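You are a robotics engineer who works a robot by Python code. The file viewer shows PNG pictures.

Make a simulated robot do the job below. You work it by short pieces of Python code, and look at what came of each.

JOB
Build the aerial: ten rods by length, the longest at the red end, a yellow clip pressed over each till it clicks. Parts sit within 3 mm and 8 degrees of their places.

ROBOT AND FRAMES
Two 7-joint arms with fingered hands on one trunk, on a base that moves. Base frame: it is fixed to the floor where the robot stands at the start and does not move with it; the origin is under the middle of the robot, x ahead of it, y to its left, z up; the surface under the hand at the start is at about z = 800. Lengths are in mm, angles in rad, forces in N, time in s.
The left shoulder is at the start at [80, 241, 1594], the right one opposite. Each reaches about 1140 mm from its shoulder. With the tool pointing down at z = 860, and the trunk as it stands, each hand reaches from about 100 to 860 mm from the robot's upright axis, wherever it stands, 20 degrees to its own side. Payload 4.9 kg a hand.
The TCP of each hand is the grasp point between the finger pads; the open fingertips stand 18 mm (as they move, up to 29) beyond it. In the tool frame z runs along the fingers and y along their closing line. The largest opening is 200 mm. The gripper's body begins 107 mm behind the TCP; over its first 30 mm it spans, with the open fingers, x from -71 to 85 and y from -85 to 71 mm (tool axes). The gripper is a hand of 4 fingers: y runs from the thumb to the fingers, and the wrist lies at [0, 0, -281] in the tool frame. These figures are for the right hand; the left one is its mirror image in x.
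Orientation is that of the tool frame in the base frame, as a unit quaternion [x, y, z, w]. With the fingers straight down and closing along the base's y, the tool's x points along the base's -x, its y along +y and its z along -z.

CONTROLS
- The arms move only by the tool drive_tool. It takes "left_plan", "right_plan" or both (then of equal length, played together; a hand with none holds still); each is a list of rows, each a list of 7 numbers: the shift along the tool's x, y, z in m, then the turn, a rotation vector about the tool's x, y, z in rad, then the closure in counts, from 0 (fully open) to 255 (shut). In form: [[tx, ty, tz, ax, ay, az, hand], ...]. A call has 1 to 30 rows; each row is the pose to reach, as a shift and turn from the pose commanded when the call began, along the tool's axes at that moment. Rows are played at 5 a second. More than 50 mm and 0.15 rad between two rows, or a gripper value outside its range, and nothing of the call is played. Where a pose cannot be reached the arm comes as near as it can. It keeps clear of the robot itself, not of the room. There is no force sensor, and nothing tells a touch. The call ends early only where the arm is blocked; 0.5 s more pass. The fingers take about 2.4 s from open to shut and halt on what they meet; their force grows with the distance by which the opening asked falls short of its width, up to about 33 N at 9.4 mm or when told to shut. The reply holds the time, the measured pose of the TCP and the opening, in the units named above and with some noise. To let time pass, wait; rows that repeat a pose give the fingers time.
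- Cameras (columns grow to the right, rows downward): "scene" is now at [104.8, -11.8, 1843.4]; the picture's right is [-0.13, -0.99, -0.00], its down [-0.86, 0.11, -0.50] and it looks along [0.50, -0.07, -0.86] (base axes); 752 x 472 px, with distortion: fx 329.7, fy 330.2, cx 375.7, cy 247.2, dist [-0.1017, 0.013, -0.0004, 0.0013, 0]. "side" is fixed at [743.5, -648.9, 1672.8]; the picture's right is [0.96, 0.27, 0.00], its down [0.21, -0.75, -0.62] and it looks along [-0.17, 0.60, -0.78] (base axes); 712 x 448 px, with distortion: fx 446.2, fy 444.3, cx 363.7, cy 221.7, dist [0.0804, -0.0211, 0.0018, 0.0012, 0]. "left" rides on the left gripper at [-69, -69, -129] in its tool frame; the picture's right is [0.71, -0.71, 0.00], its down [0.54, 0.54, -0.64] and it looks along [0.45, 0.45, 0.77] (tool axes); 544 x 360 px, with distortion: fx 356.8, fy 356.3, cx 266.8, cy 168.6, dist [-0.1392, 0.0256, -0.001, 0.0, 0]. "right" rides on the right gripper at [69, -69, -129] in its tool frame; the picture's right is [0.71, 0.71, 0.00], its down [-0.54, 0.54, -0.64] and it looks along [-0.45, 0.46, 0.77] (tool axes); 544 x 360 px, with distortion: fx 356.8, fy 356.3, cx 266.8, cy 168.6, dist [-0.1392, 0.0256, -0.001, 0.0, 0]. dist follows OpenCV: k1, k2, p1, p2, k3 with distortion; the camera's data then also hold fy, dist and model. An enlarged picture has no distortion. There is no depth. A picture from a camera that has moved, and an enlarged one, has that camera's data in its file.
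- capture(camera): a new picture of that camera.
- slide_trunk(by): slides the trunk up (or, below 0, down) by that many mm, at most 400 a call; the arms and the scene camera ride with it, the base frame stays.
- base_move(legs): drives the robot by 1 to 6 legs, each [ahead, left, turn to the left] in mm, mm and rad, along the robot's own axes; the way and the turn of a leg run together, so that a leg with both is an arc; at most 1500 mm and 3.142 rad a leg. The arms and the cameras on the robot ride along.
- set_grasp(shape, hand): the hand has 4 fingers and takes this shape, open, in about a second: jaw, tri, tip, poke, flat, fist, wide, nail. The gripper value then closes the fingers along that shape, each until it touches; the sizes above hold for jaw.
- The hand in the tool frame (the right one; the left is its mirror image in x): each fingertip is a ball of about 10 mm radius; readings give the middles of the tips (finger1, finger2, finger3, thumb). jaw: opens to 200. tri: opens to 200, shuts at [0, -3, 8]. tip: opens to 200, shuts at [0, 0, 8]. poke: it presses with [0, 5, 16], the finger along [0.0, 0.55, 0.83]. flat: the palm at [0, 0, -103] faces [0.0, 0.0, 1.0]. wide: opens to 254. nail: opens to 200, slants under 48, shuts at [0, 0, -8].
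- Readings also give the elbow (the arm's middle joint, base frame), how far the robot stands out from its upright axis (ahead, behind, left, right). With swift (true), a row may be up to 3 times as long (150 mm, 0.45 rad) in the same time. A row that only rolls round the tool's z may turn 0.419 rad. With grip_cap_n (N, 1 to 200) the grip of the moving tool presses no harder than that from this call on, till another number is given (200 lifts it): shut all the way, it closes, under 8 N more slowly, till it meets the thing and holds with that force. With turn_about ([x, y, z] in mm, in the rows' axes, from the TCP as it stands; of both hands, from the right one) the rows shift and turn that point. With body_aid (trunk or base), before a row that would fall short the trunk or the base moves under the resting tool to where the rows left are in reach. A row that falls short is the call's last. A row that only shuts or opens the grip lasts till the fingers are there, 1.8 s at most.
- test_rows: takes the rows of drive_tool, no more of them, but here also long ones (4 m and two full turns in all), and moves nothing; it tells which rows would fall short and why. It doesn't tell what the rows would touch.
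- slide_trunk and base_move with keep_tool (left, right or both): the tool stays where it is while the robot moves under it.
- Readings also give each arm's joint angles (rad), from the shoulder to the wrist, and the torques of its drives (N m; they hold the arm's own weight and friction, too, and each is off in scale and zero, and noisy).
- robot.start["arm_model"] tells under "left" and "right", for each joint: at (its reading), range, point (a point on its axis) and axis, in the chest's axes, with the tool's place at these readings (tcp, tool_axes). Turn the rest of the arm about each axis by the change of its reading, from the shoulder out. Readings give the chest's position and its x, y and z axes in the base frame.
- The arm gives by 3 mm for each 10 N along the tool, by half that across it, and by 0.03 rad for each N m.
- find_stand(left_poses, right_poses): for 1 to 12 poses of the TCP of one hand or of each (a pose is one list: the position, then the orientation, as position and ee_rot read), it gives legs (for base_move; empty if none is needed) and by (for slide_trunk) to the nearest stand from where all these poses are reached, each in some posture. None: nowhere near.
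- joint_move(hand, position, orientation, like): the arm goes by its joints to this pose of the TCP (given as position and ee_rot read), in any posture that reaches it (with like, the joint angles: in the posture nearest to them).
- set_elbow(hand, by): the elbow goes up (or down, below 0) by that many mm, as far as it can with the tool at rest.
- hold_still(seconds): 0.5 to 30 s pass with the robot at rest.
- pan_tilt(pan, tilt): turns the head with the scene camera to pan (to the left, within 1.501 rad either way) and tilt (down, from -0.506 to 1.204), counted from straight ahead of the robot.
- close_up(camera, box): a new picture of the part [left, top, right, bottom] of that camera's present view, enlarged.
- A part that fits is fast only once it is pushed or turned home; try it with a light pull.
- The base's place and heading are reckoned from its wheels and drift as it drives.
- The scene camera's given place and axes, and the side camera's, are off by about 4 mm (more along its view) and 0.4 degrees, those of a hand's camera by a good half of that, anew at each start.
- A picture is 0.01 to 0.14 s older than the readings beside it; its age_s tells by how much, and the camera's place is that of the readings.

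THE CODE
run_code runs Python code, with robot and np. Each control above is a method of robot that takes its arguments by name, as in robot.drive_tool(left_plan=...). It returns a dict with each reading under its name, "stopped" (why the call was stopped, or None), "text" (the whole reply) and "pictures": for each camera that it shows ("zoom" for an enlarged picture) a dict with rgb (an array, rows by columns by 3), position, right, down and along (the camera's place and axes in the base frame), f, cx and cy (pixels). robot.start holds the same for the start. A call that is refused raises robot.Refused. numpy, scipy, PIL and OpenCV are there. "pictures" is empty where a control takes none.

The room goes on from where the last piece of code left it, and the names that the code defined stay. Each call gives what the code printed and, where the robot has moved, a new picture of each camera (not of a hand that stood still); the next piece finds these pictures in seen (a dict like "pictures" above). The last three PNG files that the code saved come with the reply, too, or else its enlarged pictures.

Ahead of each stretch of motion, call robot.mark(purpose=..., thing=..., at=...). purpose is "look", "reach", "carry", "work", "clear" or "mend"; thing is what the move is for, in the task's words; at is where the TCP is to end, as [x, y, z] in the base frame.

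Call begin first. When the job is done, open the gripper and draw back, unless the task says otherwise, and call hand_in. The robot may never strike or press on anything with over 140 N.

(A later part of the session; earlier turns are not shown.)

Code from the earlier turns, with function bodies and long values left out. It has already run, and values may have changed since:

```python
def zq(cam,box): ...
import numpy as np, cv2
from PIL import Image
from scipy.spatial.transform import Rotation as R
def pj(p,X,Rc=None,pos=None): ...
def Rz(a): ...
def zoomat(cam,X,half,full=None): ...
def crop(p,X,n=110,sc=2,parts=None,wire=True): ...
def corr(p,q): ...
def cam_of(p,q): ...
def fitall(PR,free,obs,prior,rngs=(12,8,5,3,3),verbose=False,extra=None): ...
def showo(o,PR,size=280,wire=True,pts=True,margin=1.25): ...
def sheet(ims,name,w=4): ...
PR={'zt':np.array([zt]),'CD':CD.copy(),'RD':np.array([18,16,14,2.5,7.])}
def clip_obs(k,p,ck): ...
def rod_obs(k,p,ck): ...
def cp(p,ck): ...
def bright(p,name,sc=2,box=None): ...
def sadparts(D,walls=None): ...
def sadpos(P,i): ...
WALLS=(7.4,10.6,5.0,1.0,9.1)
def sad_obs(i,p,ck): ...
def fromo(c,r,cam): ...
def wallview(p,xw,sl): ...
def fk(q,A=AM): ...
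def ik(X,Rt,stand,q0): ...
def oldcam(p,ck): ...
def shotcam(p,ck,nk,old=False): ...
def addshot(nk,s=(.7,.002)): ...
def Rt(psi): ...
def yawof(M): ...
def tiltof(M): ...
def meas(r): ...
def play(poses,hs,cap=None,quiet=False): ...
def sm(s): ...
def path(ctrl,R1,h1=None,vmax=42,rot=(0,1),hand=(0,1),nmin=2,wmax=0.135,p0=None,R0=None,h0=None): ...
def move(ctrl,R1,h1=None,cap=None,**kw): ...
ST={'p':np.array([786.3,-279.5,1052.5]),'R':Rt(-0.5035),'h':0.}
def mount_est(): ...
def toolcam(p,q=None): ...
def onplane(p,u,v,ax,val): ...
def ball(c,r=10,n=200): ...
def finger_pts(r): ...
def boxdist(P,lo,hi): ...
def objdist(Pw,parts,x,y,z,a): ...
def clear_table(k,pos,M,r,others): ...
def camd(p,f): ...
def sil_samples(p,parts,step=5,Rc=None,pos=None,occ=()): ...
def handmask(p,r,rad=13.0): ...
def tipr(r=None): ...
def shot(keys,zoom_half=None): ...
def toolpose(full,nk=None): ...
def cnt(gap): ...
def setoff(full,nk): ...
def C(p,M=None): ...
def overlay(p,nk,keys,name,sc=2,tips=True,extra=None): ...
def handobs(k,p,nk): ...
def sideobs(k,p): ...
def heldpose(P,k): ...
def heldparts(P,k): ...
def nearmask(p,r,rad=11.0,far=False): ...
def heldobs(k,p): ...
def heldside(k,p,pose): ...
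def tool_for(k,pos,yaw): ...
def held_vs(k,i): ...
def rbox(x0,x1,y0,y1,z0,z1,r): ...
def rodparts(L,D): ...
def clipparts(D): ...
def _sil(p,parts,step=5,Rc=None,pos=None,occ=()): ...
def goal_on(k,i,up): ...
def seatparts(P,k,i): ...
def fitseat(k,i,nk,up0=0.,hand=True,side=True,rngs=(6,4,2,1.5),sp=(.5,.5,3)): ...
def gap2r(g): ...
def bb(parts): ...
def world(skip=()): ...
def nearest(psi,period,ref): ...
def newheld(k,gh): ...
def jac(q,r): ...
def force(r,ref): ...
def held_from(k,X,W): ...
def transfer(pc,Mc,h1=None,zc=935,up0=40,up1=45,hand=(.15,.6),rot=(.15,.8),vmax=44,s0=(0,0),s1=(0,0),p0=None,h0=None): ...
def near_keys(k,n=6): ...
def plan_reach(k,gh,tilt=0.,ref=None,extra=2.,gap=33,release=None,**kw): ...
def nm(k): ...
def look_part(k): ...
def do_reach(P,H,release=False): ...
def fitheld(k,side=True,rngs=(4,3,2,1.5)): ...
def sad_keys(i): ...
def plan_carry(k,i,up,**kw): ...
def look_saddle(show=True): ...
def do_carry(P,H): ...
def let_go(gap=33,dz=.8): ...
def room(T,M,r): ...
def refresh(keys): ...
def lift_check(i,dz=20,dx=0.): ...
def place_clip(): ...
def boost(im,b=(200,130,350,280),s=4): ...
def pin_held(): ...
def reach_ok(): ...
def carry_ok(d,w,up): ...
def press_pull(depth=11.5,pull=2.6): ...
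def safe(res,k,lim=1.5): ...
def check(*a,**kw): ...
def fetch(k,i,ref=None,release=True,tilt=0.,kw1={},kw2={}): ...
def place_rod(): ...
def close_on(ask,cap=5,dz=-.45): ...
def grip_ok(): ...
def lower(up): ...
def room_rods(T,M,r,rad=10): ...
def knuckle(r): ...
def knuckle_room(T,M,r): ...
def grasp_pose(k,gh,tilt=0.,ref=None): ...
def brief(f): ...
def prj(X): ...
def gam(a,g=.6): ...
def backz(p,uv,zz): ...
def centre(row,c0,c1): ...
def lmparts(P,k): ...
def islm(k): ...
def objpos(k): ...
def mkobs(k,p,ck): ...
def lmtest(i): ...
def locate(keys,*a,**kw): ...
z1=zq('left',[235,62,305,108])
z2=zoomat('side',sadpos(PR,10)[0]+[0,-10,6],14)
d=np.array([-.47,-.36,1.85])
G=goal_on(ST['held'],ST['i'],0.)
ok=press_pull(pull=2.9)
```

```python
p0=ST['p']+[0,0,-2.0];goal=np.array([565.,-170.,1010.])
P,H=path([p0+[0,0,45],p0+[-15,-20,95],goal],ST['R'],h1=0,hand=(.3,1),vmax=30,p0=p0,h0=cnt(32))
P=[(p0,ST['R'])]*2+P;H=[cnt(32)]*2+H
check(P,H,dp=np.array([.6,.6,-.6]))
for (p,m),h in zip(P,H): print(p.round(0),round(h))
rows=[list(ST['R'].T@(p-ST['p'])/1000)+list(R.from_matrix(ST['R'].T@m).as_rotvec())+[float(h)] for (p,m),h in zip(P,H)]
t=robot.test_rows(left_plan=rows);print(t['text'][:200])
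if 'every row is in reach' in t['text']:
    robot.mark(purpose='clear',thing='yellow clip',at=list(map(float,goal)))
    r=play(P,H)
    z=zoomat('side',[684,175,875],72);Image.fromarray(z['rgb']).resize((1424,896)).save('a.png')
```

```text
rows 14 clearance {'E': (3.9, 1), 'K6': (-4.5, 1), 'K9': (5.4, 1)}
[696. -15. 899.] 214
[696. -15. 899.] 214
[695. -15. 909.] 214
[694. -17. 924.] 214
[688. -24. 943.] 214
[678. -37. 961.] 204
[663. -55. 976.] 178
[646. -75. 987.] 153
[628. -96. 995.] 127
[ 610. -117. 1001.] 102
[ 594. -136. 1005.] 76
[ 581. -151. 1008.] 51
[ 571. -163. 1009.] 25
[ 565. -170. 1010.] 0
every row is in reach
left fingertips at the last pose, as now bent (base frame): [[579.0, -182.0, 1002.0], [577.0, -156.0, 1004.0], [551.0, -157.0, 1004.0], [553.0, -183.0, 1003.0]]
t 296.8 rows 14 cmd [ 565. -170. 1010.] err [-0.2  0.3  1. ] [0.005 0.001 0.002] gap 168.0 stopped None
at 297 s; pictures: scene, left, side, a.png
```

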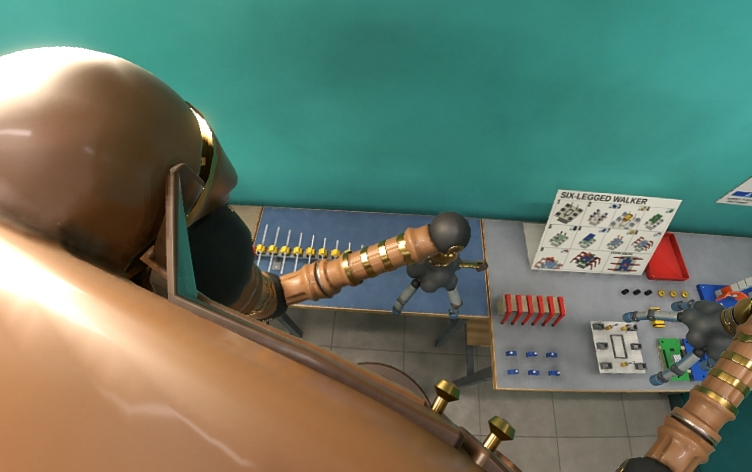

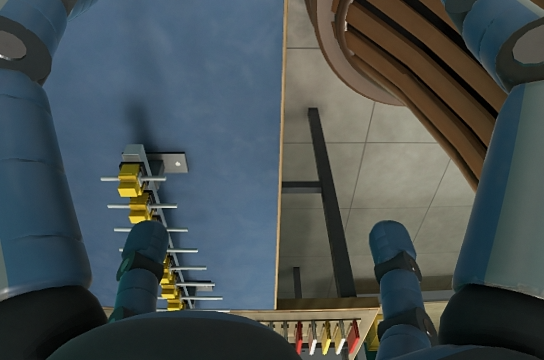

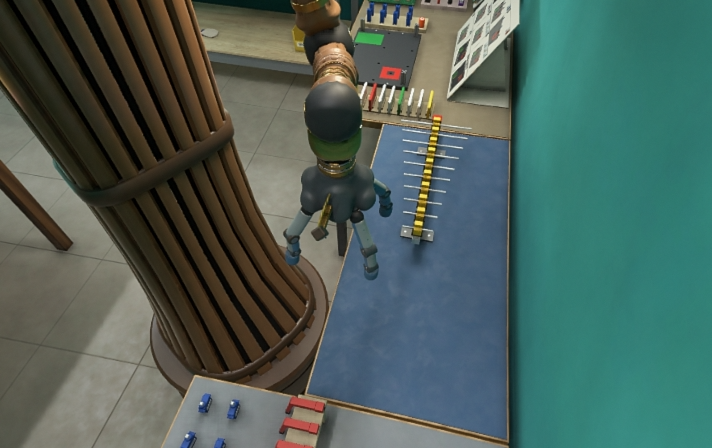

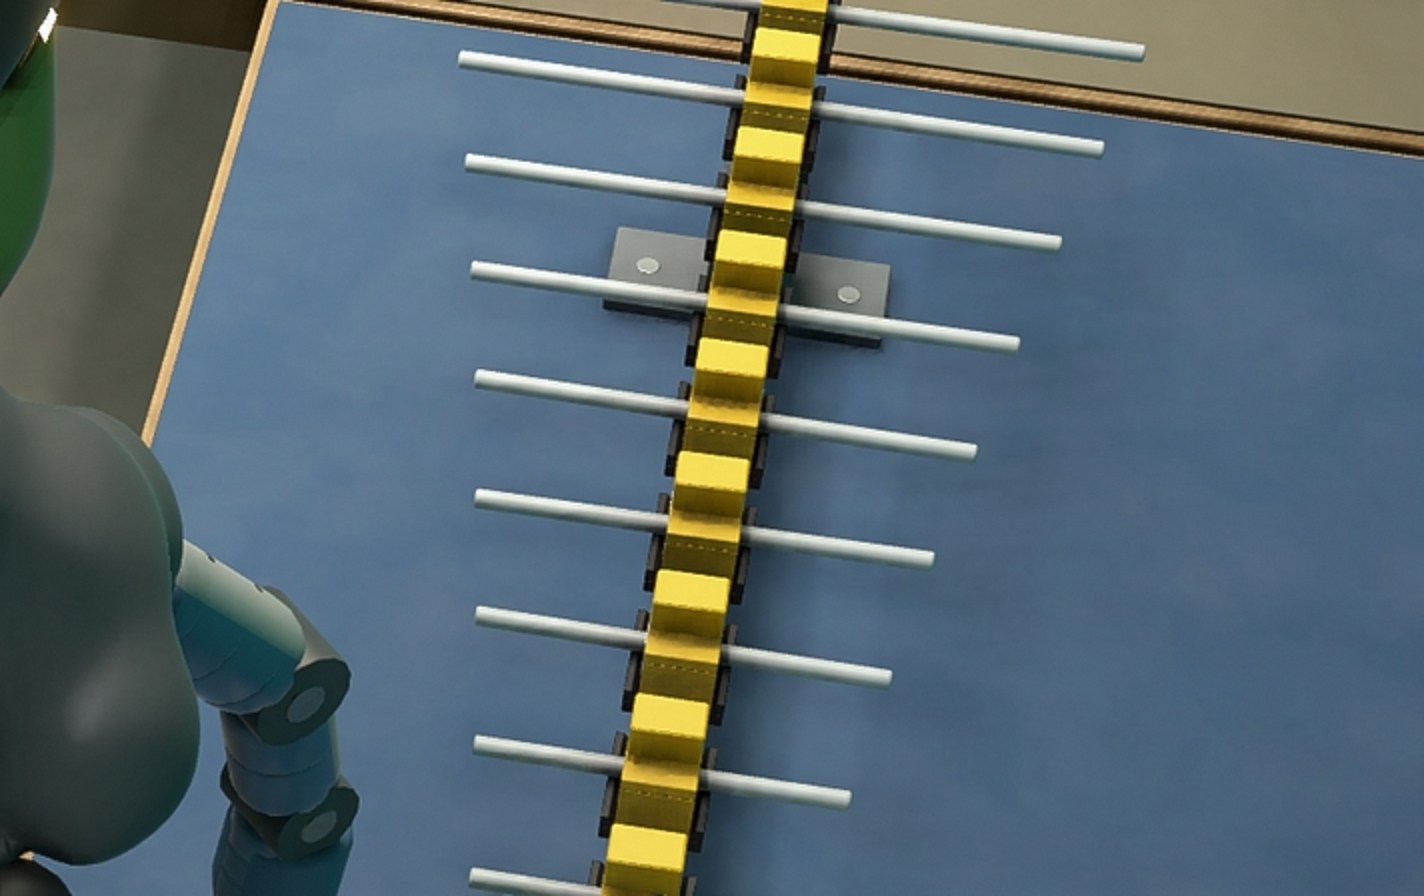

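```python
z=zoomat('side',[684,165,875],112);Image.fromarray(z['rgb']).resize((1424,896)).save('a.png')
tiles=[]
for i in range(1,11):
    c,a=sadpos(PR,i);p=zoomat('side',c+[0,0,10],50)
    kr,kk='R%d'%i,'KP%d'%i
    PR[kr][:3]=0;PR[kr][4]=0;PR[kk][:]=[0,0,-.48,0]
    o=sideobs(kr,p);o2=sideobs(kk,p)
    fitall(PR,[kr],[o],{kr:(PR[kr].copy(),[2,3,.2,10,.1])},(8,5,3,2))
    fitall(PR,[kk],[o2],{kk:(PR[kk].copy(),[.3,2,3,.1])},(5,3,2))
    q,s=PR[kr],PR[kk]
    print('S%d rod len %.1f along %.2f across %.2f yaw %.1f (%d pts, %.2f) | clip across %.2f z %.2f yaw %.1f (%d pts, %.2f)'%(i,q[3],q[0],q[1],np.degrees(q[4]),len(o['r']),np.median(np.abs(o['r'])),s[1],s[2],np.degrees(s[3]),len(o2['r']),np.median(np.abs(o2['r']))))
    tiles.append(showo(o2,PR,260,margin=1.5))
sheet(tiles,'b.png',5)
z=zq('left',[70,120,270,320]);Image.fromarray(z['rgb']).save('c.png')
```

```text
S1 rod len 195.0 along 0.18 across 0.51 yaw -0.0 (94 pts, 0.49) | clip across 0.13 z -0.43 yaw 0.5 (49 pts, 0.10)
S2 rod len 177.2 along -0.44 across -0.06 yaw -0.3 (98 pts, 0.11) | clip across 0.12 z -0.03 yaw 0.5 (82 pts, 0.08)
S3 rod len 160.2 along -0.24 across -0.01 yaw 0.2 (85 pts, 0.06) | clip across 0.13 z 0.05 yaw 0.2 (83 pts, 0.07)
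S4 rod len 144.3 along -0.46 across -0.13 yaw 0.4 (59 pts, 0.02) | clip across 0.05 z -0.01 yaw 0.2 (83 pts, 0.09)
S5 rod len 129.4 along -0.24 across -0.09 yaw -0.3 (55 pts, 0.02) | clip across 0.00 z 0.01 yaw 0.5 (81 pts, 0.08)
S6 rod len 115.4 along -0.34 across 0.31 yaw 1.0 (54 pts, 0.01) | clip across 0.05 z -0.06 yaw 1.1 (82 pts, 0.11)
S7 rod len 102.3 along -0.07 across 0.26 yaw -0.2 (51 pts, 0.02) | clip across 0.03 z -0.11 yaw 0.8 (83 pts, 0.08)
S8 rod len 90.3 along -0.17 across 0.13 yaw 0.6 (50 pts, 0.02) | clip across 0.08 z -0.05 yaw 0.4 (84 pts, 0.09)
S9 rod len 79.4 along -0.23 across 0.06 yaw 0.3 (55 pts, 0.02) | clip across 0.05 z 0.27 yaw 0.6 (98 pts, 0.10)
S10 rod len 69.5 along -0.50 across 0.52 yaw -0.1 (48 pts, 0.03) | clip across 0.08 z -0.07 yaw 0.5 (119 pts, 0.09)
at 297 s; pictures: a.png, b.png, c.png
```

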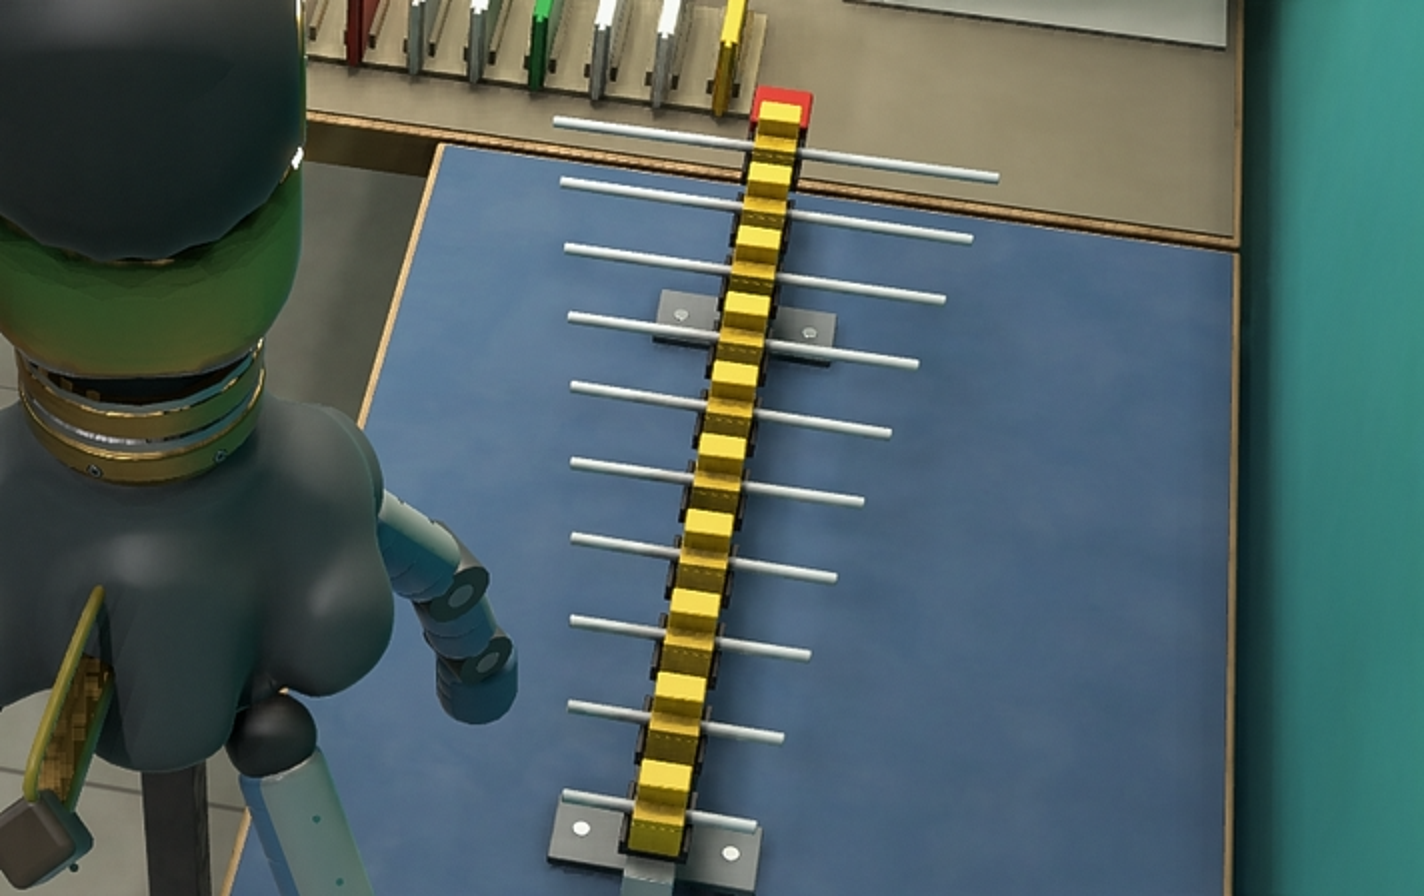

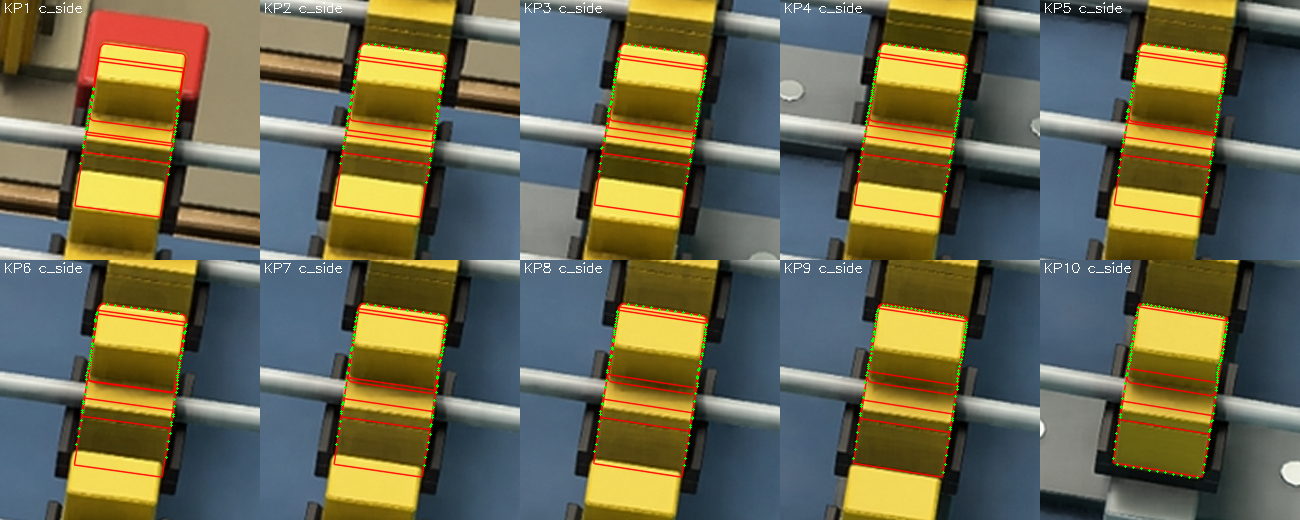

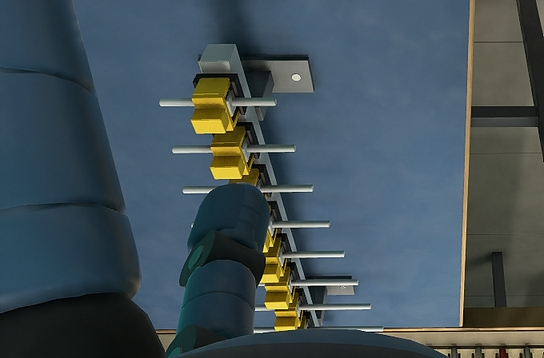

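```python
for i in range(2,11):
    c,a=sadpos(PR,i);p=zoomat('side',c+[0,0,10],50);kk='KP%d'%i;PR[kk][:]=[0,0,-.48,0]
    m=np.zeros(p['rgb'].shape[:2],np.uint8);v=int(pj(p,c+[0,-12,12])[1]);m[v:]=1;p['_mask']=m
    o2=sideobs(kk,p);fitall(PR,[kk],[o2],{kk:(PR[kk].copy(),[.02,2,3,.1])},(4,3,2))
    print(i,PR[kk][:3].round(2),len(o2['r']),round(float(np.median(np.abs(o2['r']))),2))
print(ST['r']['left_finger_gap'],ST['r']['right_finger_gap'] if 'right_finger_gap' in ST['r'] else '')
```

```text
2 [ 0.    0.14 -0.03] 66 0.07
3 [0.   0.13 0.05] 68 0.06
4 [ 0.    0.05 -0.02] 67 0.09
5 [0.   0.01 0.01] 66 0.06
6 [-0.    0.08 -0.06] 65 0.1
7 [ 0.    0.04 -0.11] 66 0.08
8 [ 0.    0.09 -0.05] 66 0.06
9 [0.   0.06 0.27] 81 0.1
10 [0.   0.09 0.03] 91 0.08
168.0 199.8
at 297 s; pictures: 1340_zoom.png, 1341_zoom.png, 1342_zoom.png
```

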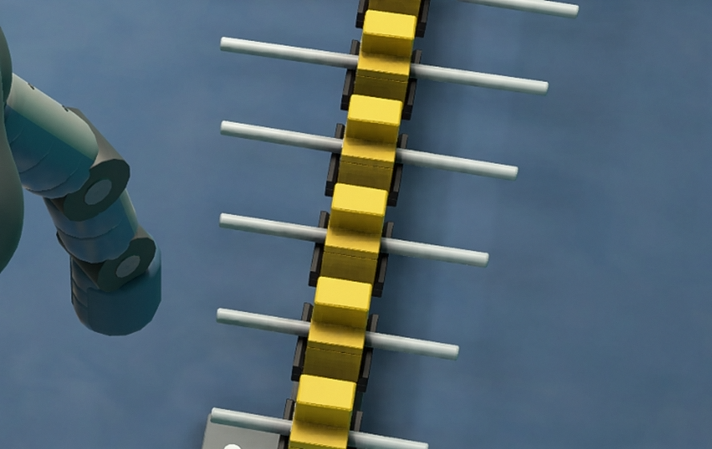

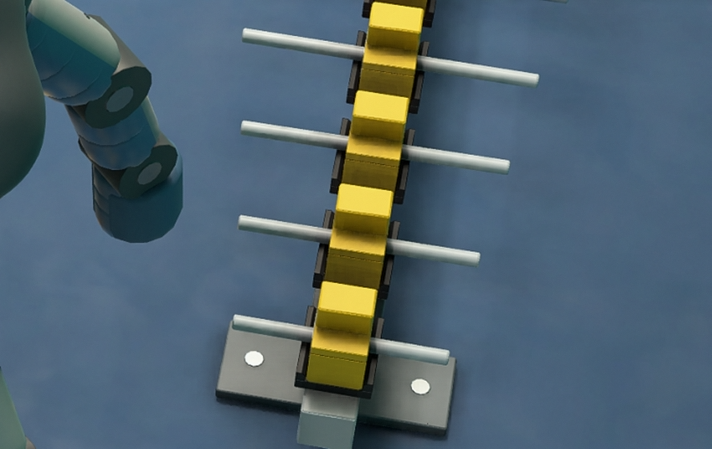

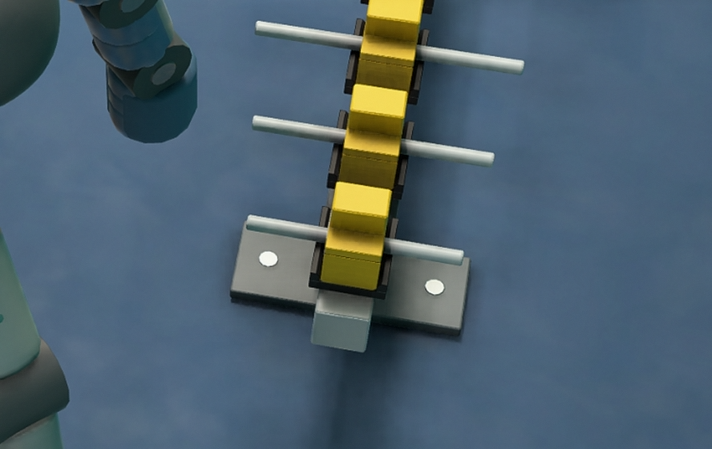

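```python
for i in (8,9,10): PR['KP%d'%i][:]=[0,0,-.48,0]
full,nk,O=shot(['KP10','S10'])
fitall(PR,[nk],O,{nk:(np.zeros(6),[2]*3+[.0015]*3)},(8,5,3,2))
for k in ('KP10','KP9'):
    p=zoomat('left',objpos(k),30,{'left':full});o=mkobs(k,p,'c_left');o['cam']=shotcam(p,'c_left',nk)
    fitall(PR,[k],[o],{k:(PR[k].copy(),[.02,.05,3,.01])},(4,3,2,1.5))
    print(k,PR[k].round(2),len(o['r']),round(float(np.median(np.abs(o['r']))),2));O.append(o)
sheet([showo(o,PR,440,margin=1.4) for o in O[-2:]],'a.png',2)
```

```text
KP10 [ 0.    0.01 -0.22 -0.  ] 56 0.09
KP9 [ 0.    0.   -0.14  0.  ] 54 0.08
at 297 s; pictures: a.png
```

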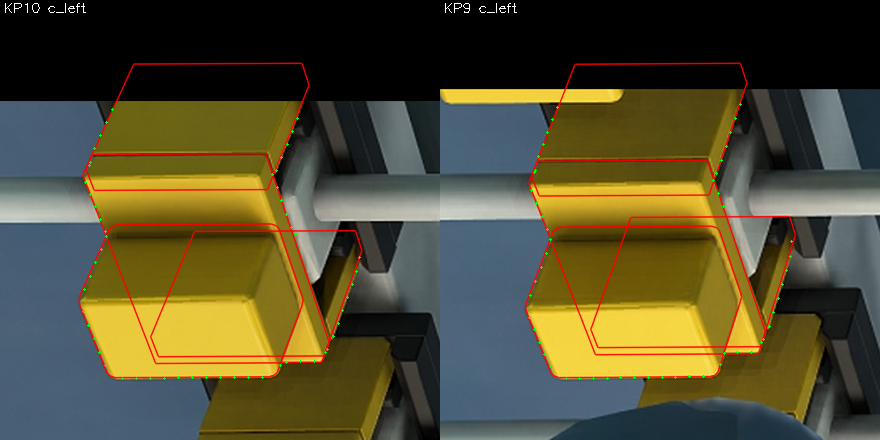

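Request:
hand_in()

```text
Handed in.
```

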